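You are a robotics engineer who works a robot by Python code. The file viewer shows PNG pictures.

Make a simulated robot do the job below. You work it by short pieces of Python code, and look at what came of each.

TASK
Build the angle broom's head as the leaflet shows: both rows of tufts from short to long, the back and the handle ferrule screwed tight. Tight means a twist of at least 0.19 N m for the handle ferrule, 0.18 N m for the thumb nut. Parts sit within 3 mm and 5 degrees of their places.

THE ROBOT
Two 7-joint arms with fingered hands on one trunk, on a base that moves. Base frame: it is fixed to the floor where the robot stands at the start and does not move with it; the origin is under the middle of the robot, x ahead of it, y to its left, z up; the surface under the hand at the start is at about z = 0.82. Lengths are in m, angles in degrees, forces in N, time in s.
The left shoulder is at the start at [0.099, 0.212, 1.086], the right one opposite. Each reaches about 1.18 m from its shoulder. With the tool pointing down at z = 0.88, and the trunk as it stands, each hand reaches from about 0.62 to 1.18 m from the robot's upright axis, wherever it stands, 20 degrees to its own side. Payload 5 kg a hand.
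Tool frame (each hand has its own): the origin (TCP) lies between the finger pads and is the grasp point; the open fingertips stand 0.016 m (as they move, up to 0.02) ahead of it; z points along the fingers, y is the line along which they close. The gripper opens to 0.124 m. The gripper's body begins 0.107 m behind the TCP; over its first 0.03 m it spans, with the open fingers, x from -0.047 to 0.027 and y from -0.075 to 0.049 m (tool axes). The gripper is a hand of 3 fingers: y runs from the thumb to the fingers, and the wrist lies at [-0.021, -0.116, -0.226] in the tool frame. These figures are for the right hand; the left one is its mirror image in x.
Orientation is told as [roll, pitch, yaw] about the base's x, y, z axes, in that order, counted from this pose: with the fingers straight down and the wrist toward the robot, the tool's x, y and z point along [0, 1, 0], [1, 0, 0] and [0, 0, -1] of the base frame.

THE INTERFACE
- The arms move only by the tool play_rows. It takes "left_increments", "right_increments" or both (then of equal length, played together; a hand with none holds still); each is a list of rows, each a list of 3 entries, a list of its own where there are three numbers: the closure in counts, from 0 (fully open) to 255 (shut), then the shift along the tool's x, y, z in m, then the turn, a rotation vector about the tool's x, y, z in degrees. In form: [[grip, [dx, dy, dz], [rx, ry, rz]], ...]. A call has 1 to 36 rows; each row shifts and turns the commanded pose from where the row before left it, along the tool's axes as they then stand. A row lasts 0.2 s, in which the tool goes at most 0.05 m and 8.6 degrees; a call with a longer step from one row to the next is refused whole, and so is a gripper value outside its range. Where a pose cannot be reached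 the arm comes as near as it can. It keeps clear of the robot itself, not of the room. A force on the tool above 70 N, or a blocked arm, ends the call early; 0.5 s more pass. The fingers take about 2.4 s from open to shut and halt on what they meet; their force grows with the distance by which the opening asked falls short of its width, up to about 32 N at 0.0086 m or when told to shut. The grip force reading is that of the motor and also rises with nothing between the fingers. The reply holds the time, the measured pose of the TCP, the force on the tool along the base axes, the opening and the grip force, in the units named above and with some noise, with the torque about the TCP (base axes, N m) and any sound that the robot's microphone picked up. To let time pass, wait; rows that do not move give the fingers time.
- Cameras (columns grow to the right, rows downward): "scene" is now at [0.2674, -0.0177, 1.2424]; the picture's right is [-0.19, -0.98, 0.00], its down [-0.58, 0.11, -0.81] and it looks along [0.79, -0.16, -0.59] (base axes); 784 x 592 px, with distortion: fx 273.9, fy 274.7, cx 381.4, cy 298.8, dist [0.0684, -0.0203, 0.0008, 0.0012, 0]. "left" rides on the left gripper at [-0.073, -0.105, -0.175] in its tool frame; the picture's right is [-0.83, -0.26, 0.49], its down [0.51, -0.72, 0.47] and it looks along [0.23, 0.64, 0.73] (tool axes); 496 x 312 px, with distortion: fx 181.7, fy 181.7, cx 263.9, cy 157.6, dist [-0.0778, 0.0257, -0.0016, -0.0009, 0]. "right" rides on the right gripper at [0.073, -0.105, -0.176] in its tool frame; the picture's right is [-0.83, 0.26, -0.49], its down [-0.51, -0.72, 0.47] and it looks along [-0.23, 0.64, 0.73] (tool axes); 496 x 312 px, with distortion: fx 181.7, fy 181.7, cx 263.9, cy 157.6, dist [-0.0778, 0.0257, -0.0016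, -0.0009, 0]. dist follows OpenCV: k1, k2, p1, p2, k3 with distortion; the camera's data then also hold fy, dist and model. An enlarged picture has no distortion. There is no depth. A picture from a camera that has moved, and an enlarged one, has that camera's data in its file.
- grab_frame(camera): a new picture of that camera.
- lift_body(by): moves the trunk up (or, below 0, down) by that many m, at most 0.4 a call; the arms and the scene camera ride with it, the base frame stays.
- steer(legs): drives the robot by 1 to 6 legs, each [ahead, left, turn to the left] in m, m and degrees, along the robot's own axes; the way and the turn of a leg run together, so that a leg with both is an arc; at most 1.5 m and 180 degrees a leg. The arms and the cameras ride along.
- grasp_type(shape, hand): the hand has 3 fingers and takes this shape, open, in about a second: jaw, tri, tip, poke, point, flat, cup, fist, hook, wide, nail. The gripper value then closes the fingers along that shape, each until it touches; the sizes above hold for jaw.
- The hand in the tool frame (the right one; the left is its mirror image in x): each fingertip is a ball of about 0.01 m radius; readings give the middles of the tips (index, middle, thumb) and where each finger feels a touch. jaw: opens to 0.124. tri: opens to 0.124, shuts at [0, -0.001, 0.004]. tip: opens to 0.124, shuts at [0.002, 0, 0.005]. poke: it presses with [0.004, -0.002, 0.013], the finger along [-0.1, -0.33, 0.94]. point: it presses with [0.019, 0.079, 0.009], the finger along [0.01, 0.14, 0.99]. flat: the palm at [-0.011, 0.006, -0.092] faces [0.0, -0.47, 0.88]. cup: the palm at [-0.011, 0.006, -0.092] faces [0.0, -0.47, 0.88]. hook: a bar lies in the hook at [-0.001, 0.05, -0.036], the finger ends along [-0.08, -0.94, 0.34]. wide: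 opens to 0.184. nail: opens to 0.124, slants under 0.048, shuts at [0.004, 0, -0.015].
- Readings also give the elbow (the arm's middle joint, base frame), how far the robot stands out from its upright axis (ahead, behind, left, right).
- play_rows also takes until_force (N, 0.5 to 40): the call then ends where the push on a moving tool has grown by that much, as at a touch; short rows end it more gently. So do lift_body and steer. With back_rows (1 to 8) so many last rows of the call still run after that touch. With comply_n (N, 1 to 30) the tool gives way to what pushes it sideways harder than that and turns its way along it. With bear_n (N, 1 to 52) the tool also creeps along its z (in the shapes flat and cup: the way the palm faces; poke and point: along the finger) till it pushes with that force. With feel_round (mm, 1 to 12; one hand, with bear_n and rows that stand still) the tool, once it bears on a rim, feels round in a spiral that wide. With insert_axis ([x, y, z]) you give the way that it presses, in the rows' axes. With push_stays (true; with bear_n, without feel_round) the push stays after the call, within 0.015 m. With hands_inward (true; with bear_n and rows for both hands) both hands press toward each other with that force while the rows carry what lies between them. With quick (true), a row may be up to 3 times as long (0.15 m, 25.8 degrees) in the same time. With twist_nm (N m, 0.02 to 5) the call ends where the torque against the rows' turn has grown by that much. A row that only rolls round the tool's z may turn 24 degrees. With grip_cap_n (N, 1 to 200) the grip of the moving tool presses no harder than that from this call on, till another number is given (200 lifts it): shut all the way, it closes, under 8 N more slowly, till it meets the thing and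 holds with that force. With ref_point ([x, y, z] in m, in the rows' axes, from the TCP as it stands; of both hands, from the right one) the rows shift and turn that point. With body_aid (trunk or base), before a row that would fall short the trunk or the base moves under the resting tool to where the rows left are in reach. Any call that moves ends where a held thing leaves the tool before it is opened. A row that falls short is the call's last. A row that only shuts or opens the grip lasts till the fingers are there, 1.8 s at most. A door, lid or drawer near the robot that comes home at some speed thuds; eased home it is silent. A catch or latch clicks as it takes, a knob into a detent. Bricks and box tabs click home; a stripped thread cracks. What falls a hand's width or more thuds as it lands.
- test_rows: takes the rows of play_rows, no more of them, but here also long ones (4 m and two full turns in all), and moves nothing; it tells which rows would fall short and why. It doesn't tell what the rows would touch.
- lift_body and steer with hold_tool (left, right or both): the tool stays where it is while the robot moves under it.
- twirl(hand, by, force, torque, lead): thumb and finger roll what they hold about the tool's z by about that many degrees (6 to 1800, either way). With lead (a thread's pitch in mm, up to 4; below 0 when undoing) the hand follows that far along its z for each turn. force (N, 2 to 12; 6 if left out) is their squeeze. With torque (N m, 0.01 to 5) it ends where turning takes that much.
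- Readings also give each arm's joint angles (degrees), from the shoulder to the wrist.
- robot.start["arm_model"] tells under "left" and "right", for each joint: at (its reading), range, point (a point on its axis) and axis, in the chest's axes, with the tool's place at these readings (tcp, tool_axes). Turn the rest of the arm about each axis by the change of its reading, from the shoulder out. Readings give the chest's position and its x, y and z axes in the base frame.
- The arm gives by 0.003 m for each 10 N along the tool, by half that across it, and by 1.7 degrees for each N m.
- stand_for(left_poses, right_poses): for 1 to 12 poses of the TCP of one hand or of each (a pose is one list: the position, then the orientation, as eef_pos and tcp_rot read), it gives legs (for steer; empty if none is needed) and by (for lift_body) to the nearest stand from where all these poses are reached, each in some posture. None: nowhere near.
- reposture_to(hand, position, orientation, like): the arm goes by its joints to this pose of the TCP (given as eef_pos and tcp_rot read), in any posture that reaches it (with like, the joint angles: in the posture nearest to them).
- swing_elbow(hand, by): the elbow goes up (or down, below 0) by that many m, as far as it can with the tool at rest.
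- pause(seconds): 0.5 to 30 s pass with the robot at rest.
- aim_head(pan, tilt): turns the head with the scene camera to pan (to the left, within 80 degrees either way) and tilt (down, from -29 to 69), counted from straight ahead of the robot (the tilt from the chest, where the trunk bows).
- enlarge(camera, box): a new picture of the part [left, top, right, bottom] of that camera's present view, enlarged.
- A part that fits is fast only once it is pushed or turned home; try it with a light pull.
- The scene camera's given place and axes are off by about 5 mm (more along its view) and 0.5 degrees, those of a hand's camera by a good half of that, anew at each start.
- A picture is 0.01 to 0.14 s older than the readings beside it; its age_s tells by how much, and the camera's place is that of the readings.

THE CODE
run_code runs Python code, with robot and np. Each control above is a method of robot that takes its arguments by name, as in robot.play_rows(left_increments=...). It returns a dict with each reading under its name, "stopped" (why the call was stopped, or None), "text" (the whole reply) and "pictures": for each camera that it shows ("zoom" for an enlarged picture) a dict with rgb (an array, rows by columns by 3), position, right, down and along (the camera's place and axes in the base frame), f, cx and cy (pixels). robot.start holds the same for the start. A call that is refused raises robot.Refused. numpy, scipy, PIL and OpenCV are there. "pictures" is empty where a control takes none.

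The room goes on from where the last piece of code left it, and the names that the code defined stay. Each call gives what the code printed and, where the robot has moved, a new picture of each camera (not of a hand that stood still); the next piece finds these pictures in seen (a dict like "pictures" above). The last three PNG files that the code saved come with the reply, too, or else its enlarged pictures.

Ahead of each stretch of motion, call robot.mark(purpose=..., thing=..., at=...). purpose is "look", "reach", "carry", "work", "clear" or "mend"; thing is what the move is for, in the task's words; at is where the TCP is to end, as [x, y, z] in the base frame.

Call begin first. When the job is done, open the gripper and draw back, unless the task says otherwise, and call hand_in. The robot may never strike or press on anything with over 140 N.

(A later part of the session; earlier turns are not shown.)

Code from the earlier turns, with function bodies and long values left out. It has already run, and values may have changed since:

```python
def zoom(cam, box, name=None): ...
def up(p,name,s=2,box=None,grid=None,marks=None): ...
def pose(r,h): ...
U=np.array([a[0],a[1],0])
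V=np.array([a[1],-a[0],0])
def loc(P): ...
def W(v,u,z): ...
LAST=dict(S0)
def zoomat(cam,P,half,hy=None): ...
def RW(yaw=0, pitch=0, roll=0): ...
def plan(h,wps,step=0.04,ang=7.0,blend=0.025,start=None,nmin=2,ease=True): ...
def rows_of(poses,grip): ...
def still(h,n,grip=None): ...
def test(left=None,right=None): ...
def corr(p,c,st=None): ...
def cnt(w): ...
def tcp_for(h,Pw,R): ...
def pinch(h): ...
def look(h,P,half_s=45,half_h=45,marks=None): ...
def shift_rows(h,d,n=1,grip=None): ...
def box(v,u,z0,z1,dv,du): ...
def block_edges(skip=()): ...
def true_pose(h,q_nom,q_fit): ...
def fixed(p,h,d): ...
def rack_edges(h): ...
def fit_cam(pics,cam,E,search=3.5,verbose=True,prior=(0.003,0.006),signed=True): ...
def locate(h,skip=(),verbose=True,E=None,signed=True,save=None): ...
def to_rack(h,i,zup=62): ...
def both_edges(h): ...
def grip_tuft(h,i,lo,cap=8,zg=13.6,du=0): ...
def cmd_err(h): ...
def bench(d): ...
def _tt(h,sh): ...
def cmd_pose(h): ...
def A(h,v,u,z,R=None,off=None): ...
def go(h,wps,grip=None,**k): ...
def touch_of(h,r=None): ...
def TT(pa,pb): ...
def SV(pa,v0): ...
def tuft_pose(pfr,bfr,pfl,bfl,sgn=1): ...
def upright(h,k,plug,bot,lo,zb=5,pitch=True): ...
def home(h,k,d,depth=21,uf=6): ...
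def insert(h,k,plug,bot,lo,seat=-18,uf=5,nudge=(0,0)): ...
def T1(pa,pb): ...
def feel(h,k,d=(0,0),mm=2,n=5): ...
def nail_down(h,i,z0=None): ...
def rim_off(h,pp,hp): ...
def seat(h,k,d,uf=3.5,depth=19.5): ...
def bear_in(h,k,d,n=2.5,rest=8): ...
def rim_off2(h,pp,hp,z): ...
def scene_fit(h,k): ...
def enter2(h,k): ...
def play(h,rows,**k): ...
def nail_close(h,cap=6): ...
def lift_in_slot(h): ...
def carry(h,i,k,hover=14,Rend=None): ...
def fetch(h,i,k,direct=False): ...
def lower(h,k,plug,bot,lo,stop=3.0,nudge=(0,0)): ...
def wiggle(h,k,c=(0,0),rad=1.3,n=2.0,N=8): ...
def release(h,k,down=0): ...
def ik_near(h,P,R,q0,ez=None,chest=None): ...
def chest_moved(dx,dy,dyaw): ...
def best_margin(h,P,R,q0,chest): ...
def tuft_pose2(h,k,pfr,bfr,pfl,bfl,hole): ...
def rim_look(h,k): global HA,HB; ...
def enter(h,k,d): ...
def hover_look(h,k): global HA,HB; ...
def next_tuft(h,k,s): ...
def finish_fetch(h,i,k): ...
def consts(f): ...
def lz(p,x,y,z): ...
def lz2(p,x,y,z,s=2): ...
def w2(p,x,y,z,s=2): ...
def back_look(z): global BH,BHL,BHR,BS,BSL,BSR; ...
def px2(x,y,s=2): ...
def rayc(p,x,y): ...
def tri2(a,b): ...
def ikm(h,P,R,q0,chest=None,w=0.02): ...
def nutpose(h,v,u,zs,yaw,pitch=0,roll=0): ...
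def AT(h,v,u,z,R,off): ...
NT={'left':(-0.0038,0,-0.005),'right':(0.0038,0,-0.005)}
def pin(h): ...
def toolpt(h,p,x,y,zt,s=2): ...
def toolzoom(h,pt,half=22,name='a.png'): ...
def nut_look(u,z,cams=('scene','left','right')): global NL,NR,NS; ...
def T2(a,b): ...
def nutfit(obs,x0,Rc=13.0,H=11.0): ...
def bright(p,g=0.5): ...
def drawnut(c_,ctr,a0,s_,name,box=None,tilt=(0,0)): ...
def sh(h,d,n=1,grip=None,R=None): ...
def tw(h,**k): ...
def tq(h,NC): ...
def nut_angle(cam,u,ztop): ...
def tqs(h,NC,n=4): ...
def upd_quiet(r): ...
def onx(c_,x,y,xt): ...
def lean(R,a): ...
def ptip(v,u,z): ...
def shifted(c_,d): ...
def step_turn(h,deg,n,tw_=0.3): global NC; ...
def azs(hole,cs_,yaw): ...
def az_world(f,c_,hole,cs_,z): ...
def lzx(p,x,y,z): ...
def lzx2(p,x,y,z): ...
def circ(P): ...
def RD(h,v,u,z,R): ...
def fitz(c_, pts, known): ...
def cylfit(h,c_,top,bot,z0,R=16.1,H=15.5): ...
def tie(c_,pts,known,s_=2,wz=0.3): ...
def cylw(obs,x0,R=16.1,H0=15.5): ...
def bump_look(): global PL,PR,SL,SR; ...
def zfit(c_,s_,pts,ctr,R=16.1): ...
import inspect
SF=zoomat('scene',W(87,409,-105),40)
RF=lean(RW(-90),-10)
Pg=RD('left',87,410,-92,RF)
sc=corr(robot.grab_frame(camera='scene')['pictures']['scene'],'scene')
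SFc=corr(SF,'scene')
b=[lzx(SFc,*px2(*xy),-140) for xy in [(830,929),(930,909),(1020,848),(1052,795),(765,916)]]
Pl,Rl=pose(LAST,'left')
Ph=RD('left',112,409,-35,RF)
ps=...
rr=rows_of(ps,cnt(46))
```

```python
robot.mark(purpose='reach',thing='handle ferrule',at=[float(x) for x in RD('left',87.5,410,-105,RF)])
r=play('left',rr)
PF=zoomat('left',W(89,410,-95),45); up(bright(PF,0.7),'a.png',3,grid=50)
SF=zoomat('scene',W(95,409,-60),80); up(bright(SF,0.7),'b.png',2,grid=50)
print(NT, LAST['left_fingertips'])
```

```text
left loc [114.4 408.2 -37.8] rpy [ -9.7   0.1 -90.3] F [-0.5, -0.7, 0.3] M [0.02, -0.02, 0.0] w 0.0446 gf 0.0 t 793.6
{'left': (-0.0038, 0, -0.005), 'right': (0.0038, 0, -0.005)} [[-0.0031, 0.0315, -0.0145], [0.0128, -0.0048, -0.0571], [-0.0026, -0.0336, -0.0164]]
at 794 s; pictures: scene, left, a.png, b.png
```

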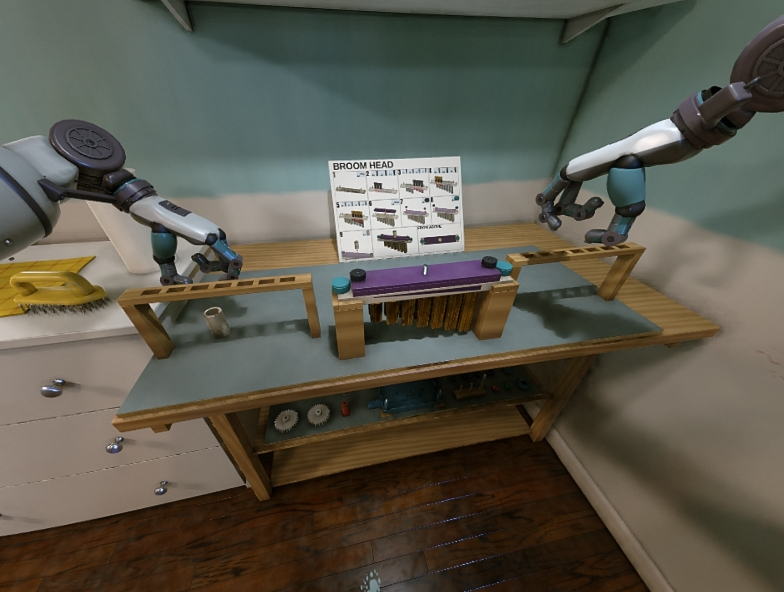

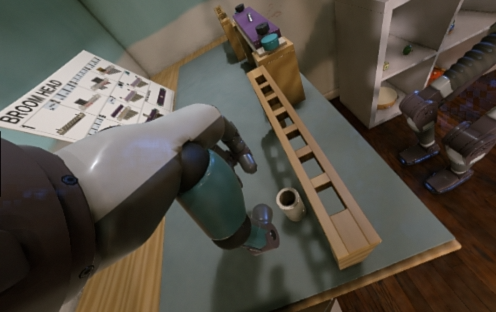

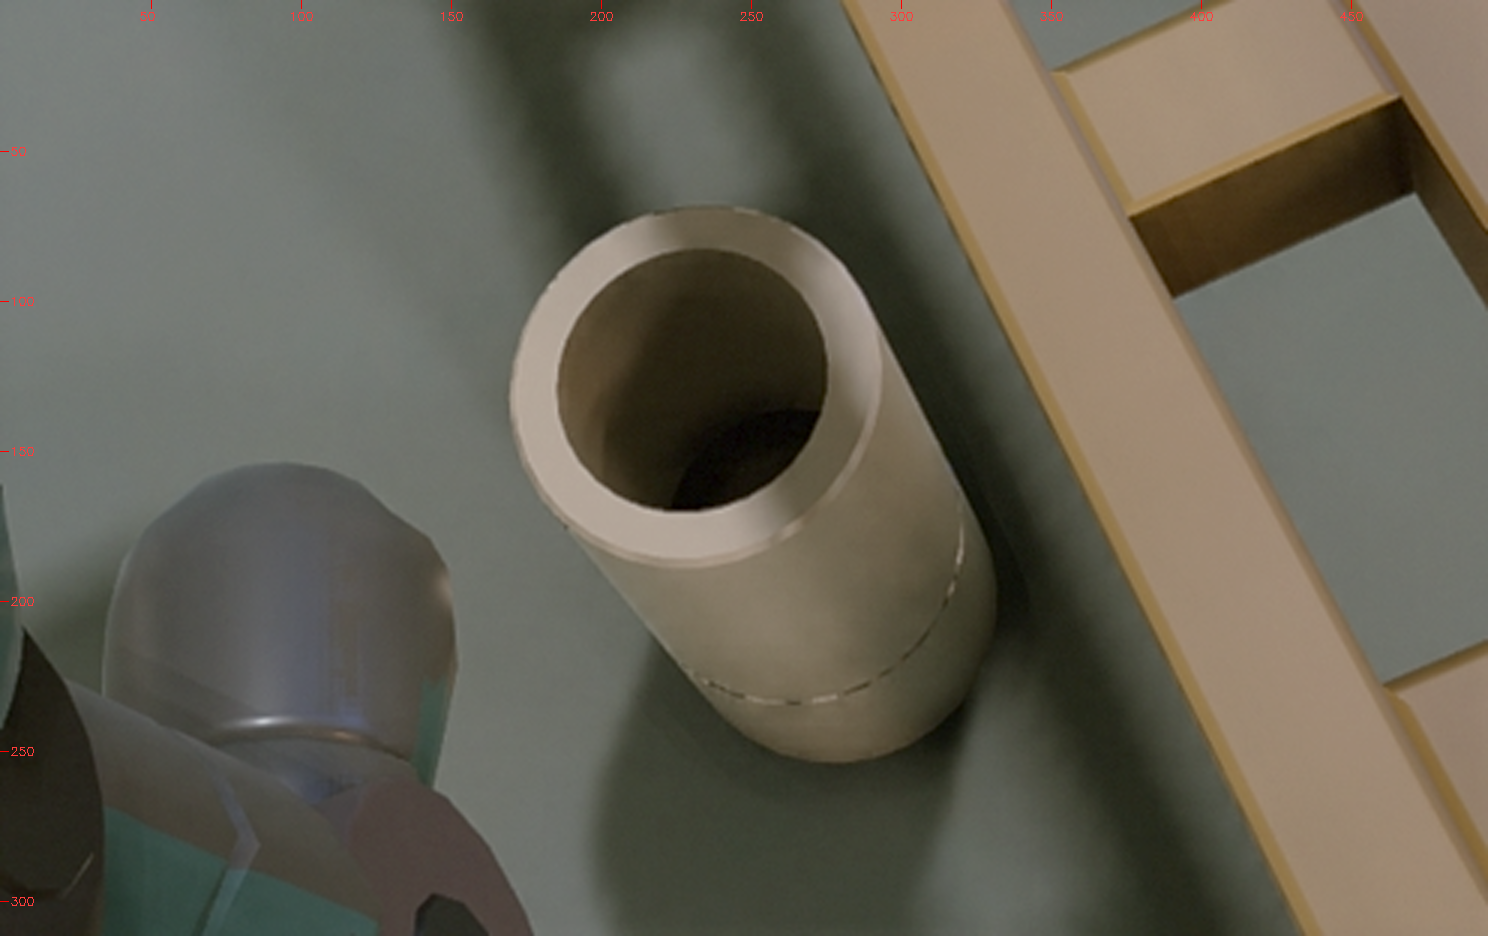

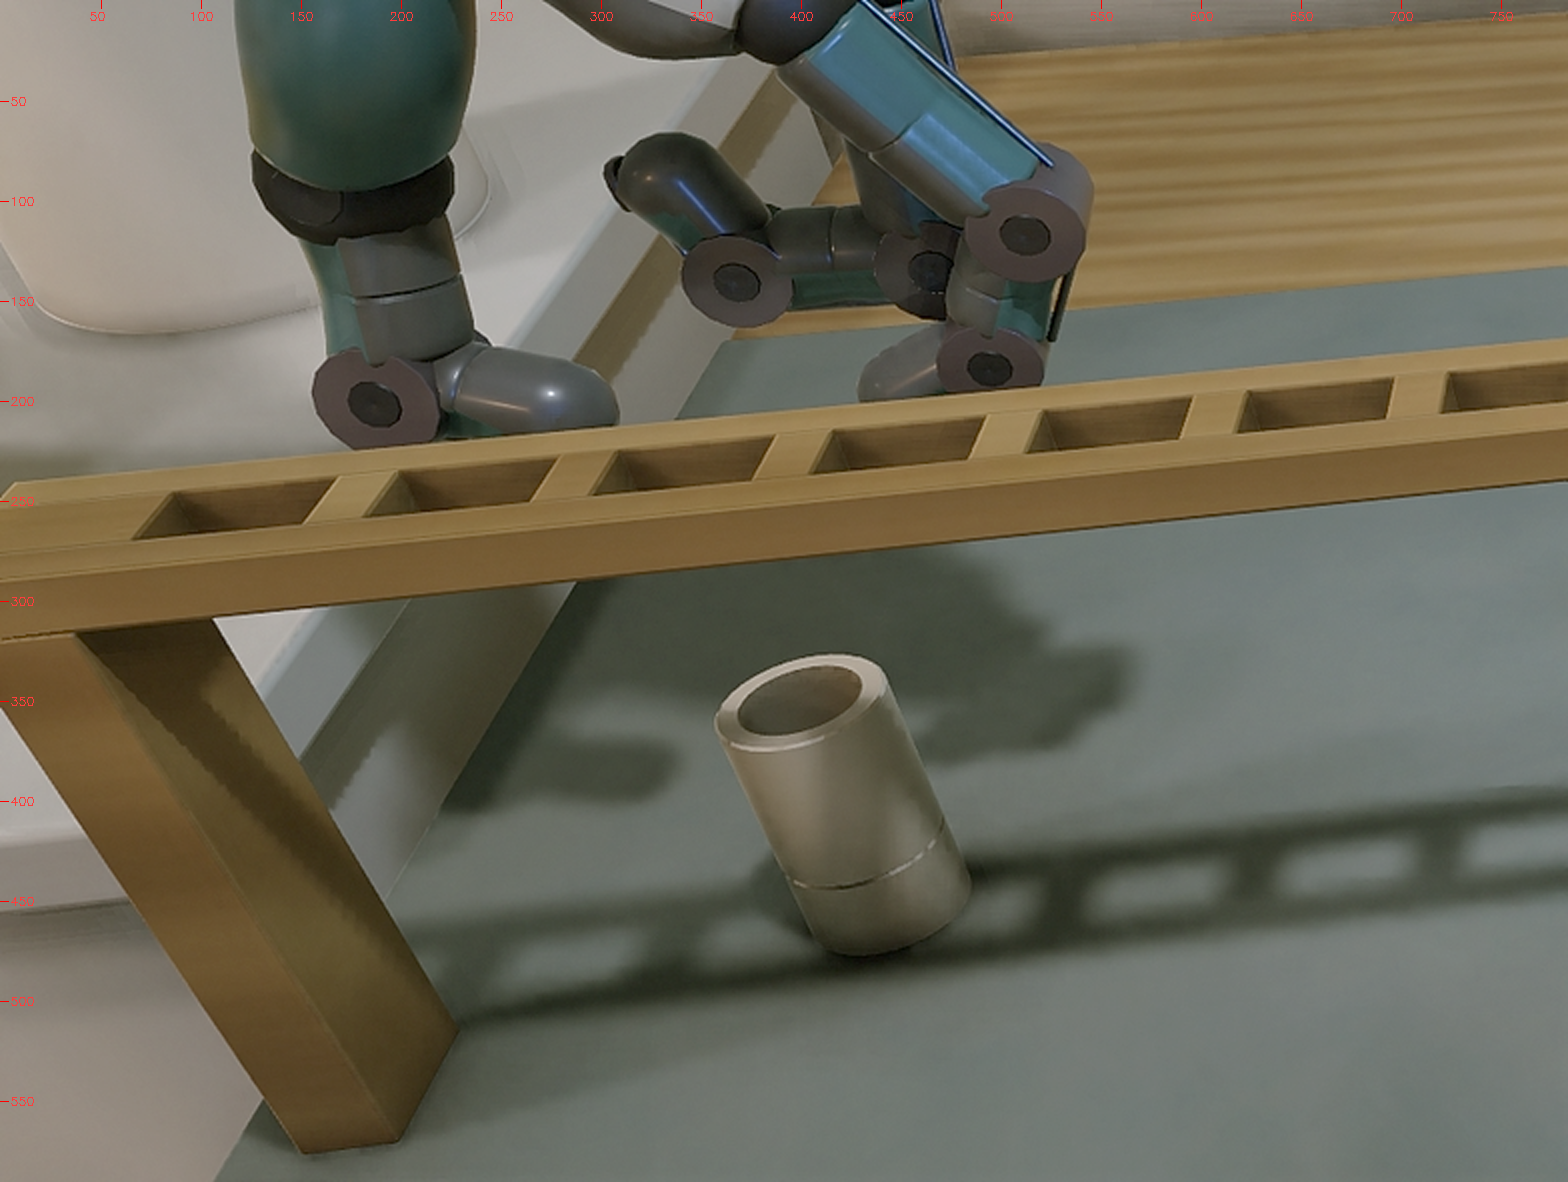

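```python
PFc=corr(PF,'left')
bp=[(558,390),(700,249),(828,365),(685,511),(597,289),(790,466)]
for z in (-80,-82,-84):
    print(z,circ([lzx(PFc,*px2(*xy,3),z) for xy in bp]))
print('bottom',circ([lzx(PFc,*px2(*xy,3),-140) for xy in [(760,741),(840,763),(920,738),(975,680),(997,610)]]))
print('rack edge',lz(PFc,*px2(842,0,3),-1),lz(PFc,*px2(1297,935,3),-1))
print('cam',loc(PFc['position']), 'pin',pin('left'),'cmd',loc(cmd_pose('left')[0]))
SFc=corr(SF,'scene')
print(tri2(rayc(PFc,*px2(693,380,3)),rayc(SFc,*px2(800,700,2))))
```

```text
-80 (array([ 89.04, 407.23]), np.float64(11.68), np.float64(0.22))
-82 (array([ 89.22, 406.26]), np.float64(11.78), np.float64(0.22))
-84 (array([ 89.39, 405.3 ]), np.float64(11.89), np.float64(0.23))
bottom (array([ 89.19, 406.6 ]), np.float64(15.82), np.float64(0.11))
rack edge [ 65.6 427.6  -1. ] [ 65.9 483.   -1. ]
cam [ 69.2263 517.5598 148.9109] pin [111.458  408.2398 -32.2099] cmd [113.9104 408.7886 -40.5689]
(array([0.6778, 0.2778, 0.8897]), np.float64(2.0031832673257486))
at 794 s; pictures: scene
```

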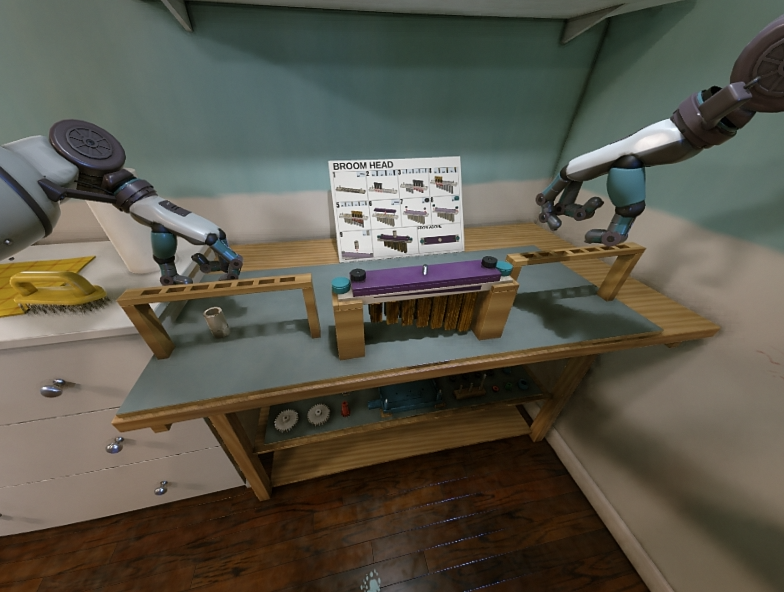

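```python
BC=np.array([-0.0038,-0.001,-0.0155])
Pg=W(89.2,406.8,-93.5)-RF@BC
Pc,Rc=cmd_pose('left')
Pm,Rm=pose(LAST,'left')
P0=np.array([(Pc[0]+Pm[0])/2,(Pc[1]+Pm[1])/2,Pc[2]*0.6+Pm[2]*0.4])
ps=plan('left',[(Pg,Rc)],start=(P0,Rc),step=0.02)
rr=rows_of(ps,cnt(46)); print(len(rr))
r=play('left',rr,until_force=4)
PF=zoomat('left',W(89,407,-95),45); up(bright(PF,0.7),'a.png',3,grid=50)
SF=zoomat('scene',W(95,409,-80),80); up(bright(SF,0.7),'b.png',2,grid=50)
Pm,Rm=pose(LAST,'left'); print(loc(Pm+Rm@BC), LAST['left_touch'])
```

```text
6
left loc [  91.2  405.4 -110.8] rpy [ -9.7   0.3 -90.2] F [0.7, -0.5, 0.8] M [0.01, -0.05, -0.04] w 0.0446 gf 0.0 t 796.9
[ 90.1029 406.3193 -94.855 ] [[-0.0012, 0.0272, -0.0055], None, None]
at 797 s; pictures: scene, left, a.png, b.png
```

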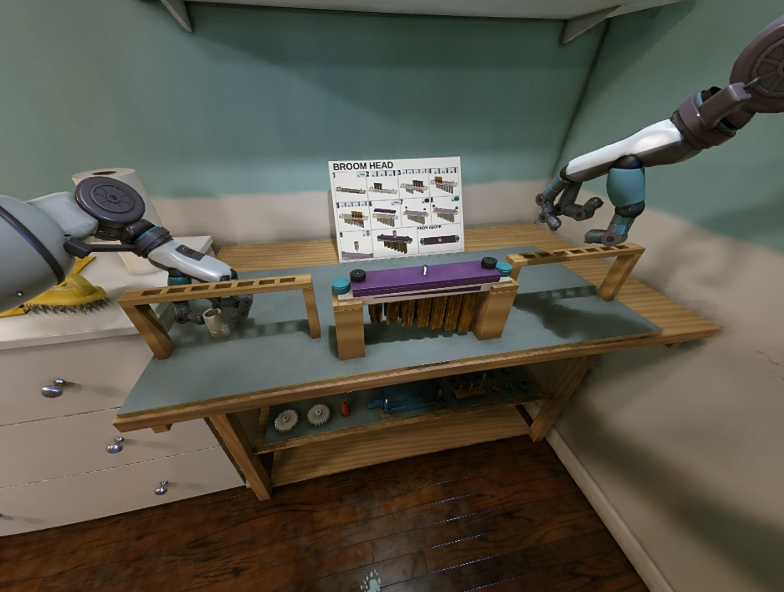

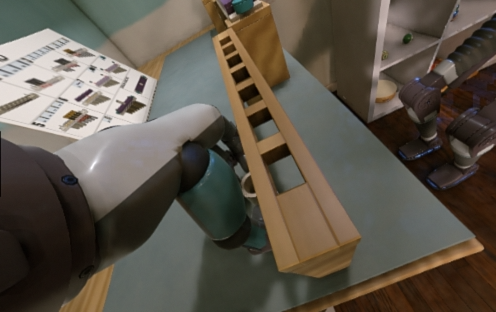

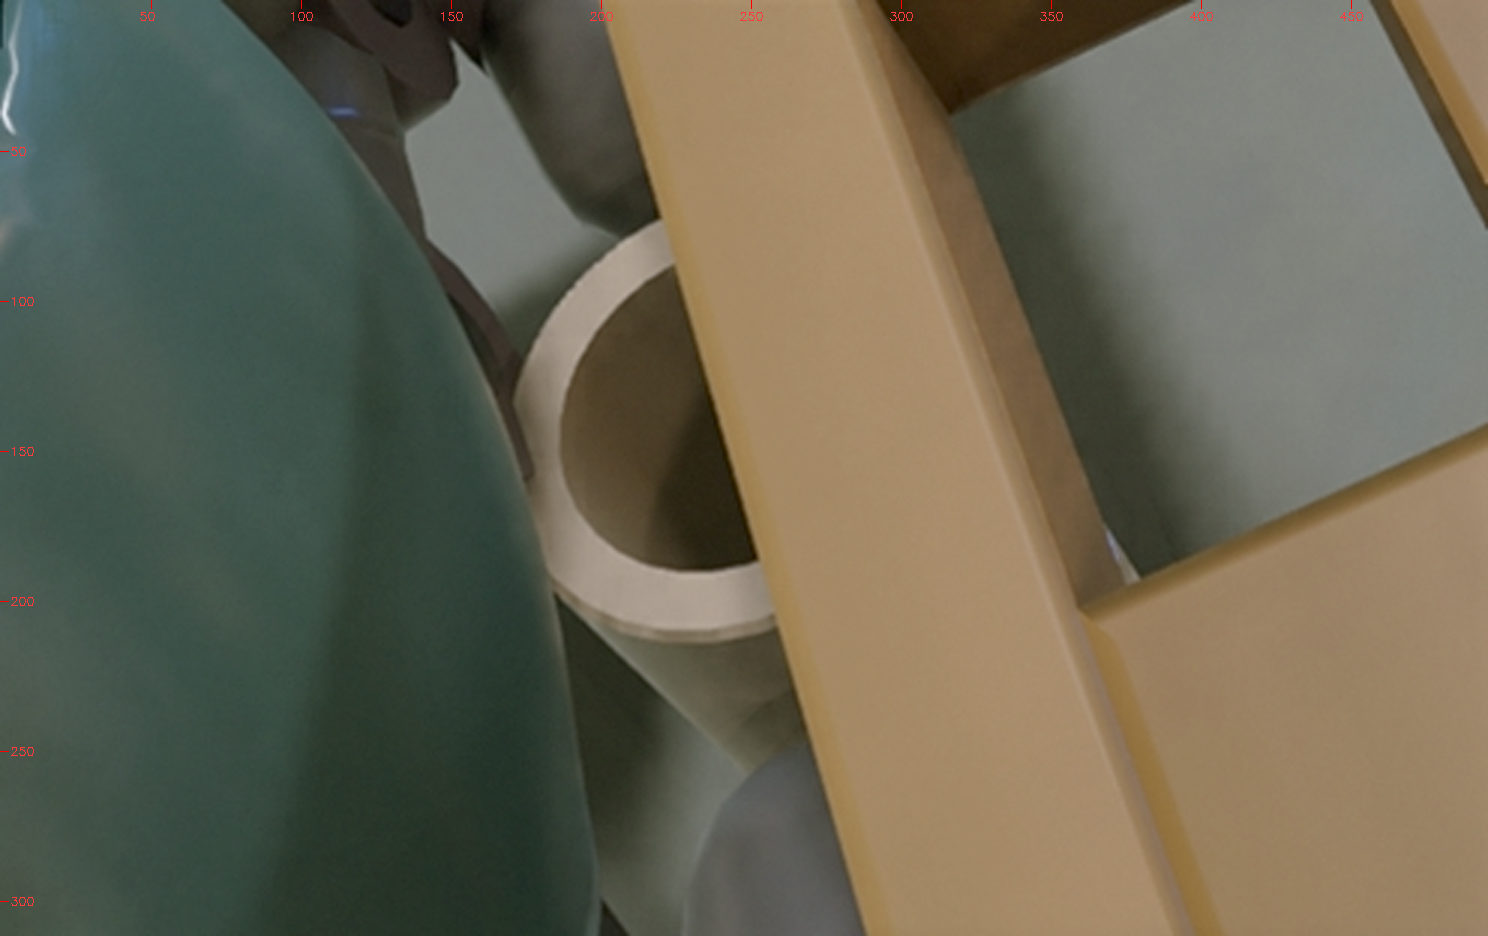

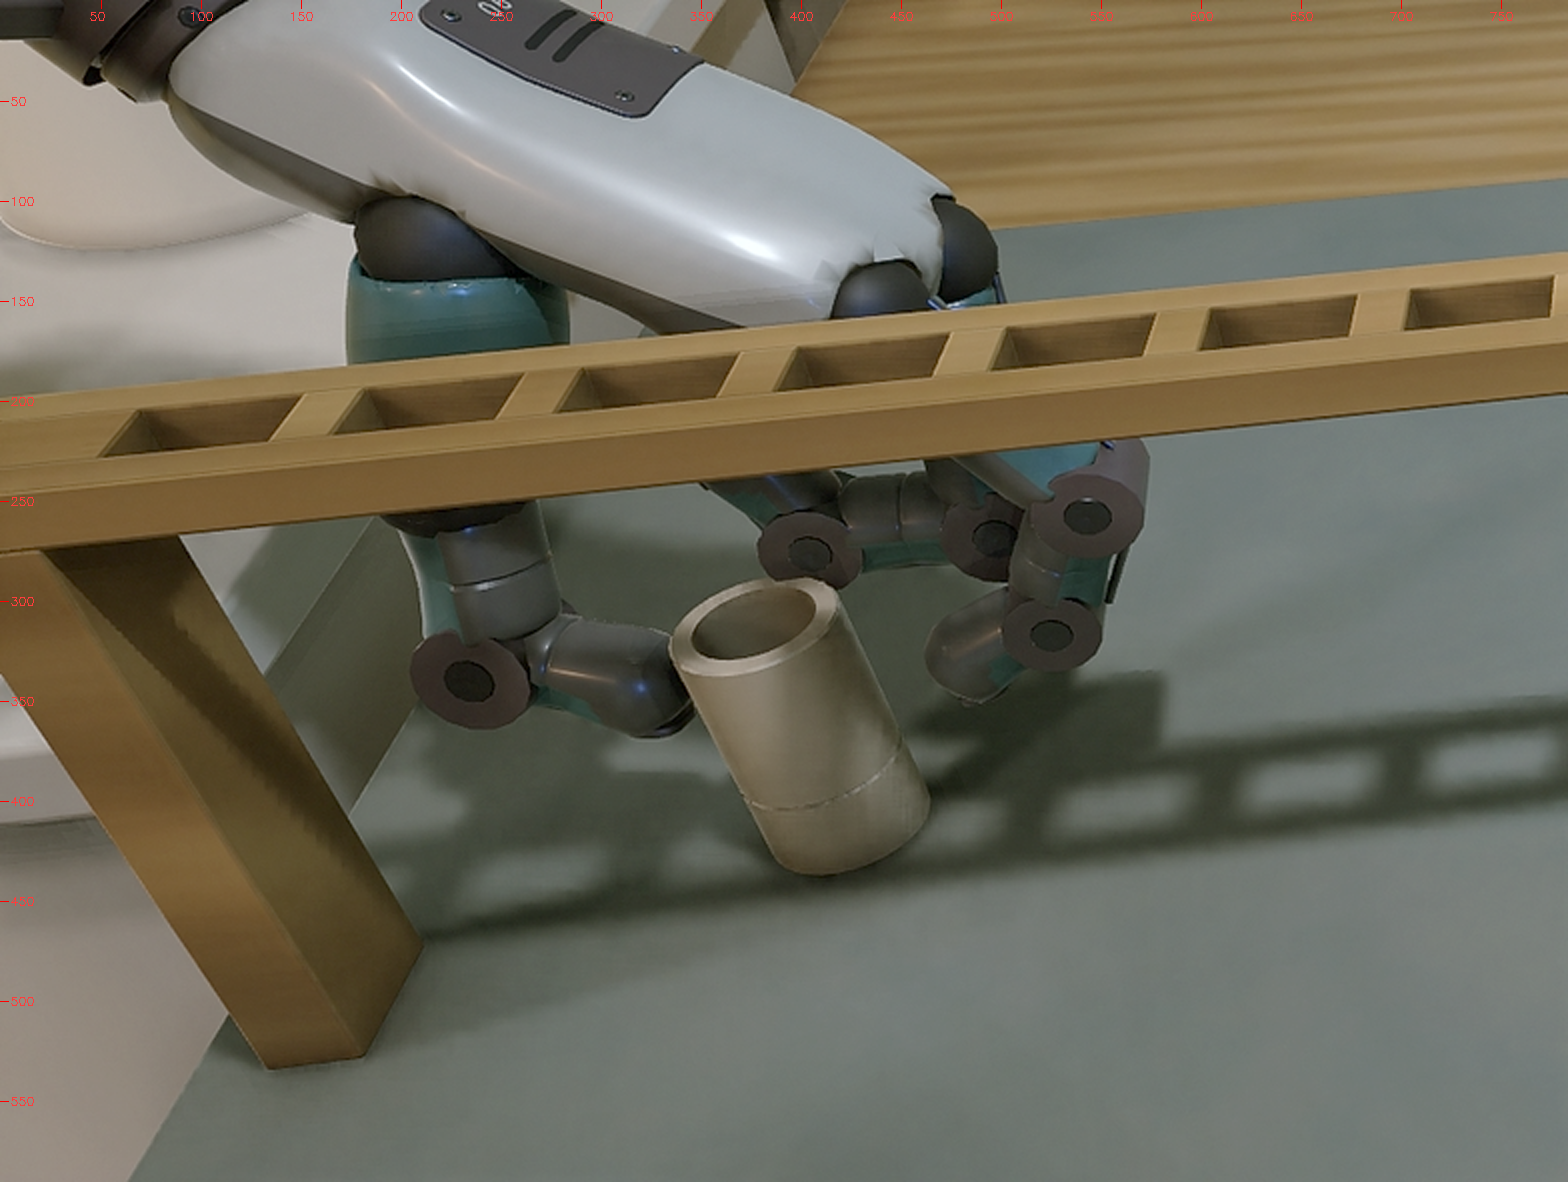

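```python
PFc=corr(PF,'left')
bp=[(560,440),(600,318),(675,266),(690,571),(758,561),(590,523)]
Pm,Rm=pose(LAST,'left'); b=loc(Pm+Rm@BC)
for z in (-80,-82,-84):
    c_=circ([lzx(PFc,*px2(*xy,3),z) for xy in bp]); print(z,c_, c_[0]-b[:2])
SFc=corr(SF,'scene')
X,e=tri2(rayc(PFc,*px2(722,410,3)),rayc(SFc,*px2(755,626,2))); print(loc(X),e)
# scene: tips vs ferrule
print('thumb ball',lz(SFc,*px2(650,684),-95),'index ball',lz(SFc,*px2(968,655),-95),'bore',lz(SFc,*px2(755,626),-82))
```

```text
-80 (array([ 85.71, 410.67]), np.float64(11.62), np.float64(0.42)) [-4.3929  4.3507]
-82 (array([ 86.23, 409.32]), np.float64(11.77), np.float64(0.42)) [-3.8729  3.0007]
-84 (array([ 86.76, 407.96]), np.float64(11.92), np.float64(0.43)) [-3.3429  1.6407]
[ 86.2571 410.5261 -81.5756] 0.6687506544975347
thumb ball [ 87.9 436.  -95. ] index ball [ 85.5 373.  -95. ] bore [ 86.4 410.9 -82. ]
at 797 s; pictures: none, as the robot has not moved
```

```python
Rs=[];Ps=[]
for i in range(8):
    g=robot.grab_frame(camera='left'); p=g['pictures']['left']
    Ps.append(loc(np.array(p['position'])))
    if i==0: print(g.keys())
print(np.round(Ps,1))
print('rack',lz(PFc,*px2(608,25,3),-1),lz(PFc,*px2(866,935,3),-1), loc(PFc['position']), loc(PF['position']), loc(Pm+Rm@np.array([-0.073,-0.105,-0.175])))
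```

```text
dict_keys(['stopped', 'text', 'taken', 'pictures'])
[[ 47.6 509.1  74.1]
 [ 47.6 509.1  74.1]
 [ 47.6 509.1  74.1]
 [ 47.6 509.1  74.1]
 [ 47.6 509.1  74.1]
 [ 47.6 509.1  74.1]
 [ 47.6 509.1  74.1]
 [ 47.6 509.1  74.1]]
rack [ 65.2 448.2  -1. ] [ 65.2 482.   -1. ] [ 45.1524 515.0036  73.8129] [ 47.5619 509.0954  74.1213] [ 49.1619 509.5913  74.5664]
at 797 s; pictures: none, as the robot has not moved
```

```python
r=play('left',sh('left',(-1.0,2.0,3.5),2))
PF=zoomat('left',W(89,407,-95),45); up(bright(PF,0.7),'a.png',3,grid=50)
SF=zoomat('scene',W(95,409,-80),80); up(bright(SF,0.7),'b.png',2,grid=50)
Pm,Rm=pose(LAST,'left'); print(loc(Pm+Rm@BC), LAST['left_touch'])
```

```text
left loc [  89.3  407.7 -106.8] rpy [ -9.7   0.3 -90.3] F [-1.0, 1.0, -0.6] M [0.01, -0.02, -0.05] w 0.0446 gf 0.1 t 797.6
[ 88.1927 408.5917 -90.855 ] [[-0.0012, 0.0272, -0.0055], None, None]
at 798 s; pictures: scene, left, a.png, b.png
```

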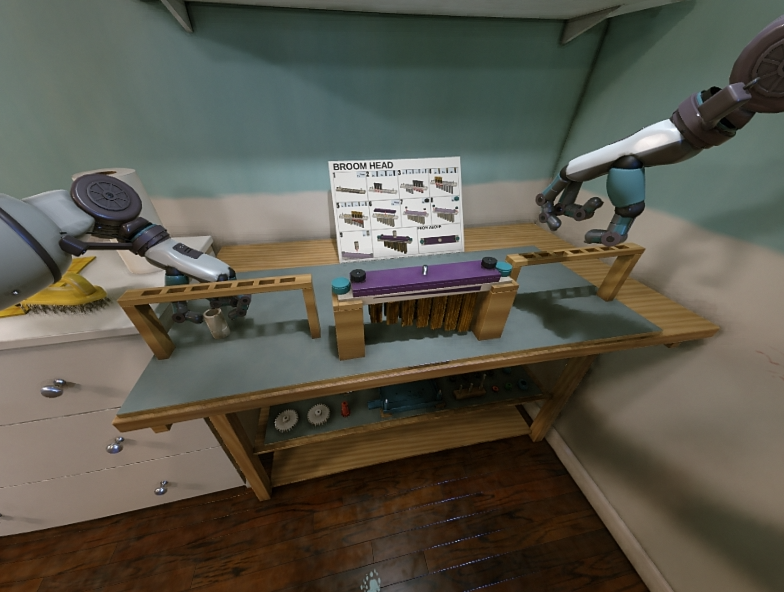

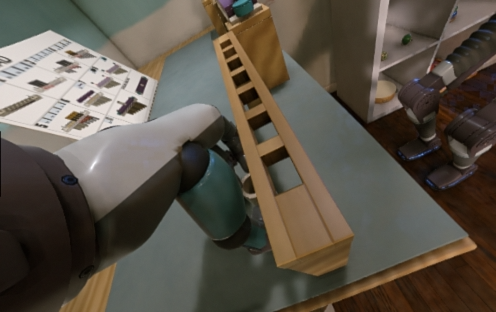

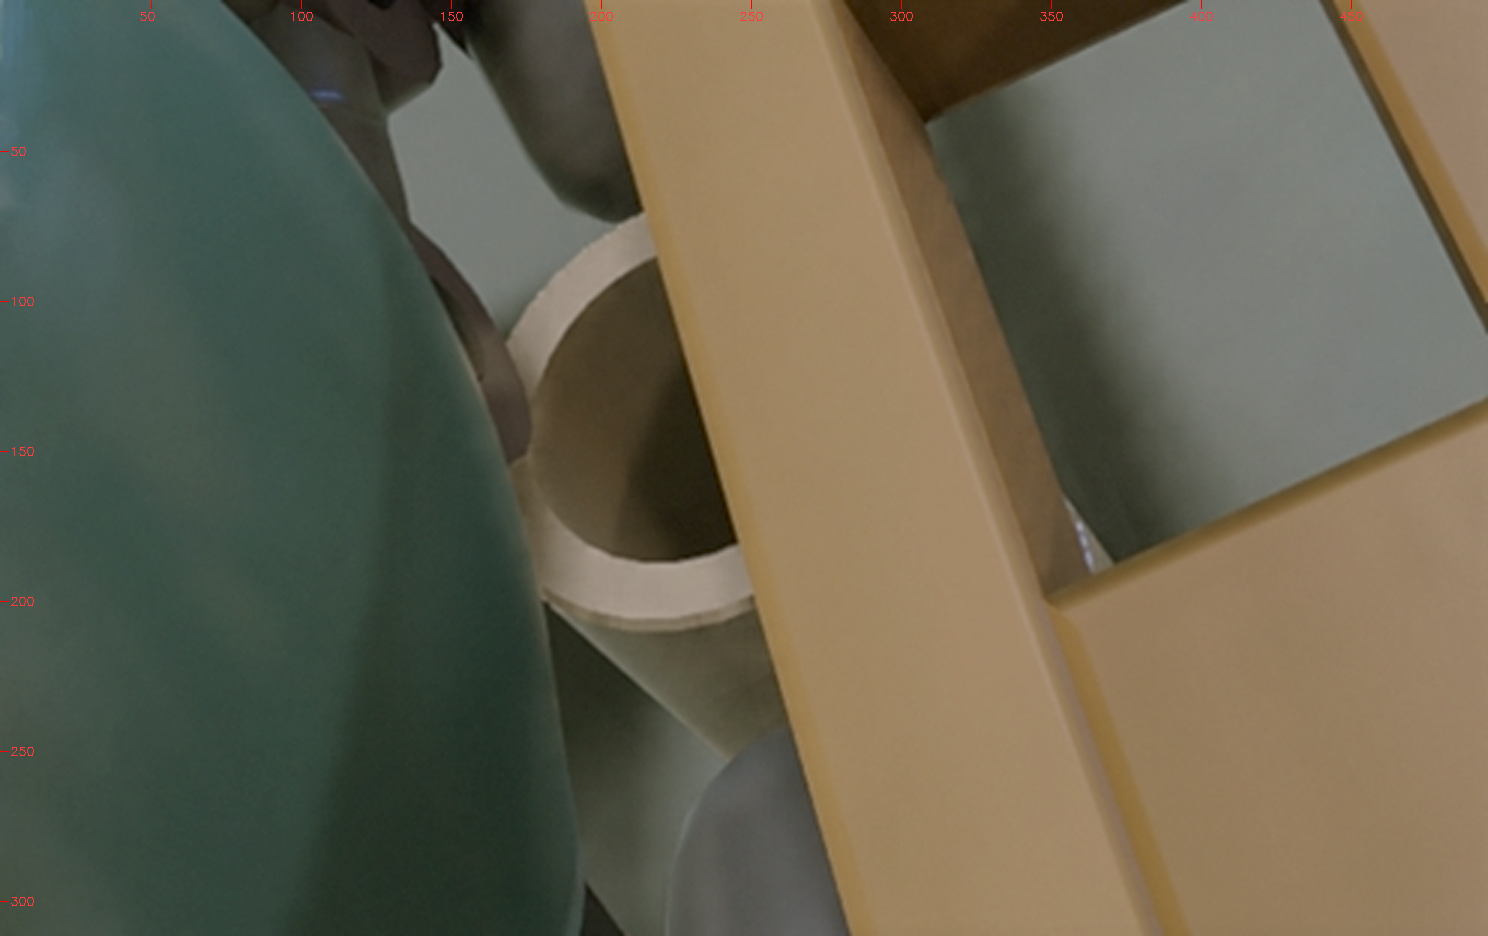

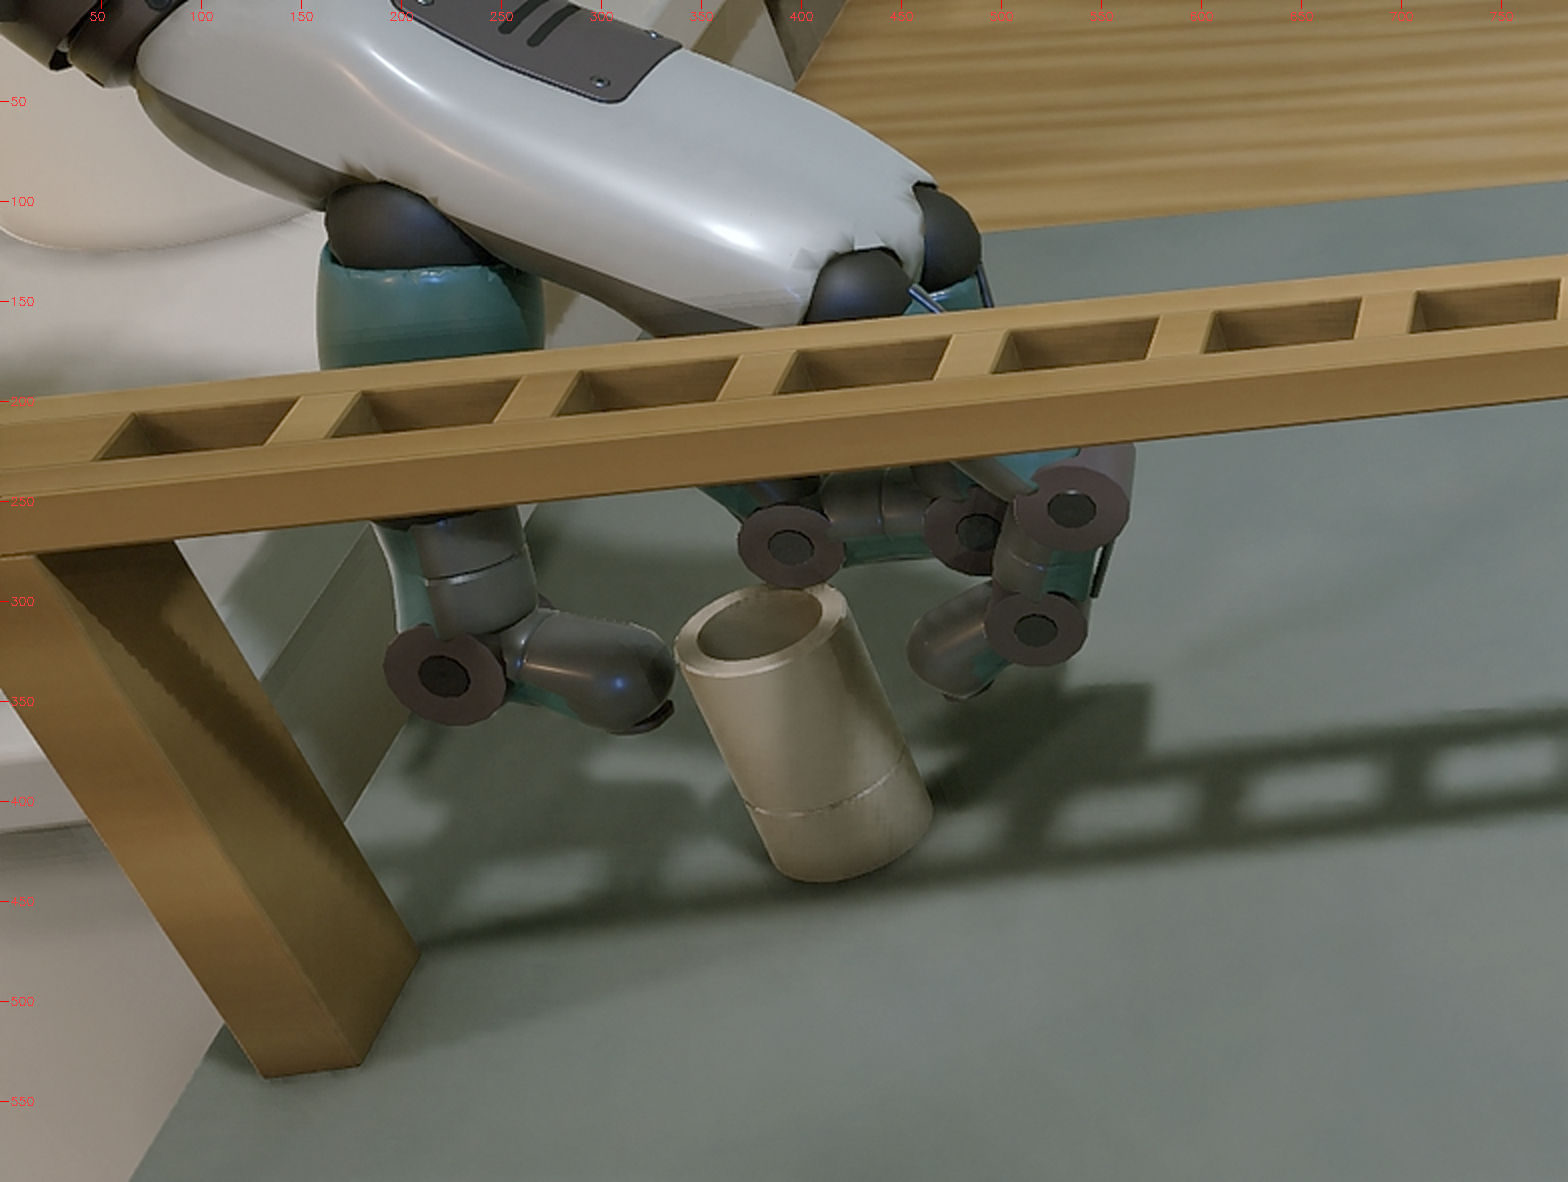

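```python
PFc=corr(PF,'left')
bp=[(533,440),(575,318),(655,257),(660,562),(737,543),(562,515)]
# tool pose from the same readings as the picture: camera offset is fixed
Pm,Rm=pose(LAST,'left'); Pt=np.array(PF['position'])-Rm@np.array([-0.073,-0.105,-0.175]); b=loc(Pt+Rm@BC); print(b, loc(Pm+Rm@BC))
for z in (-80,-82):
    c_=circ([lzx(PFc,*px2(*xy,3),z) for xy in bp]); print(z,c_, c_[0]-b[:2])
SFc=corr(SF,'scene')
print('thumb ball',lz(SFc,*px2(622,679),-91),'index ball',lz(SFc,*px2(955,650),-91),'bore',lz(SFc,*px2(762,629),-82))
```

```text
[ 87.7257 407.9934 -89.1001] [ 88.1927 408.5917 -90.855 ]
-80 (array([ 87.93, 408.95]), np.float64(11.66), np.float64(0.12)) [0.2043 0.9566]
-82 (array([ 88.47, 407.59]), np.float64(11.81), np.float64(0.12)) [ 0.7443 -0.4034]
thumb ball [ 87.1 439.4 -91. ] index ball [ 84.3 374.3 -91. ] bore [ 86.8 409.5 -82. ]
at 798 s; pictures: none, as the robot has not moved
```

```python
r=play('left',still('left',1,255)+still('left',1,255),grip_cap_n=15)
print(LAST['left_touch'],LAST['left_fingertips'])
PF=zoomat('left',W(89,407,-95),45); up(bright(PF,0.7),'a.png',3,grid=50)
SF=zoomat('scene',W(95,409,-80),80); up(bright(SF,0.7),'b.png',2,grid=50)
```

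```text
left loc [  89.5  407.6 -107.1] rpy [ -9.8   0.3 -90.3] F [0.0, 0.4, 0.3] M [0.0, 0.05, 0.0] w 0.0245 gf 15.3 t 799.5
  > left_mean force: [0.05, -0.14, -0.28]
  > left_touch: [[-0.0053, 0.0148, -0.0133], -, [-0.0015, -0.0164, -0.0173]]
[[-0.0053, 0.0148, -0.0133], None, [-0.0015, -0.0164, -0.0173]] [[-0.0043, 0.0209, -0.0152], [0.0118, -0.005, -0.0683], [-0.0027, -0.0239, -0.0175]]
at 800 s; pictures: scene, left, a.png, b.png
```

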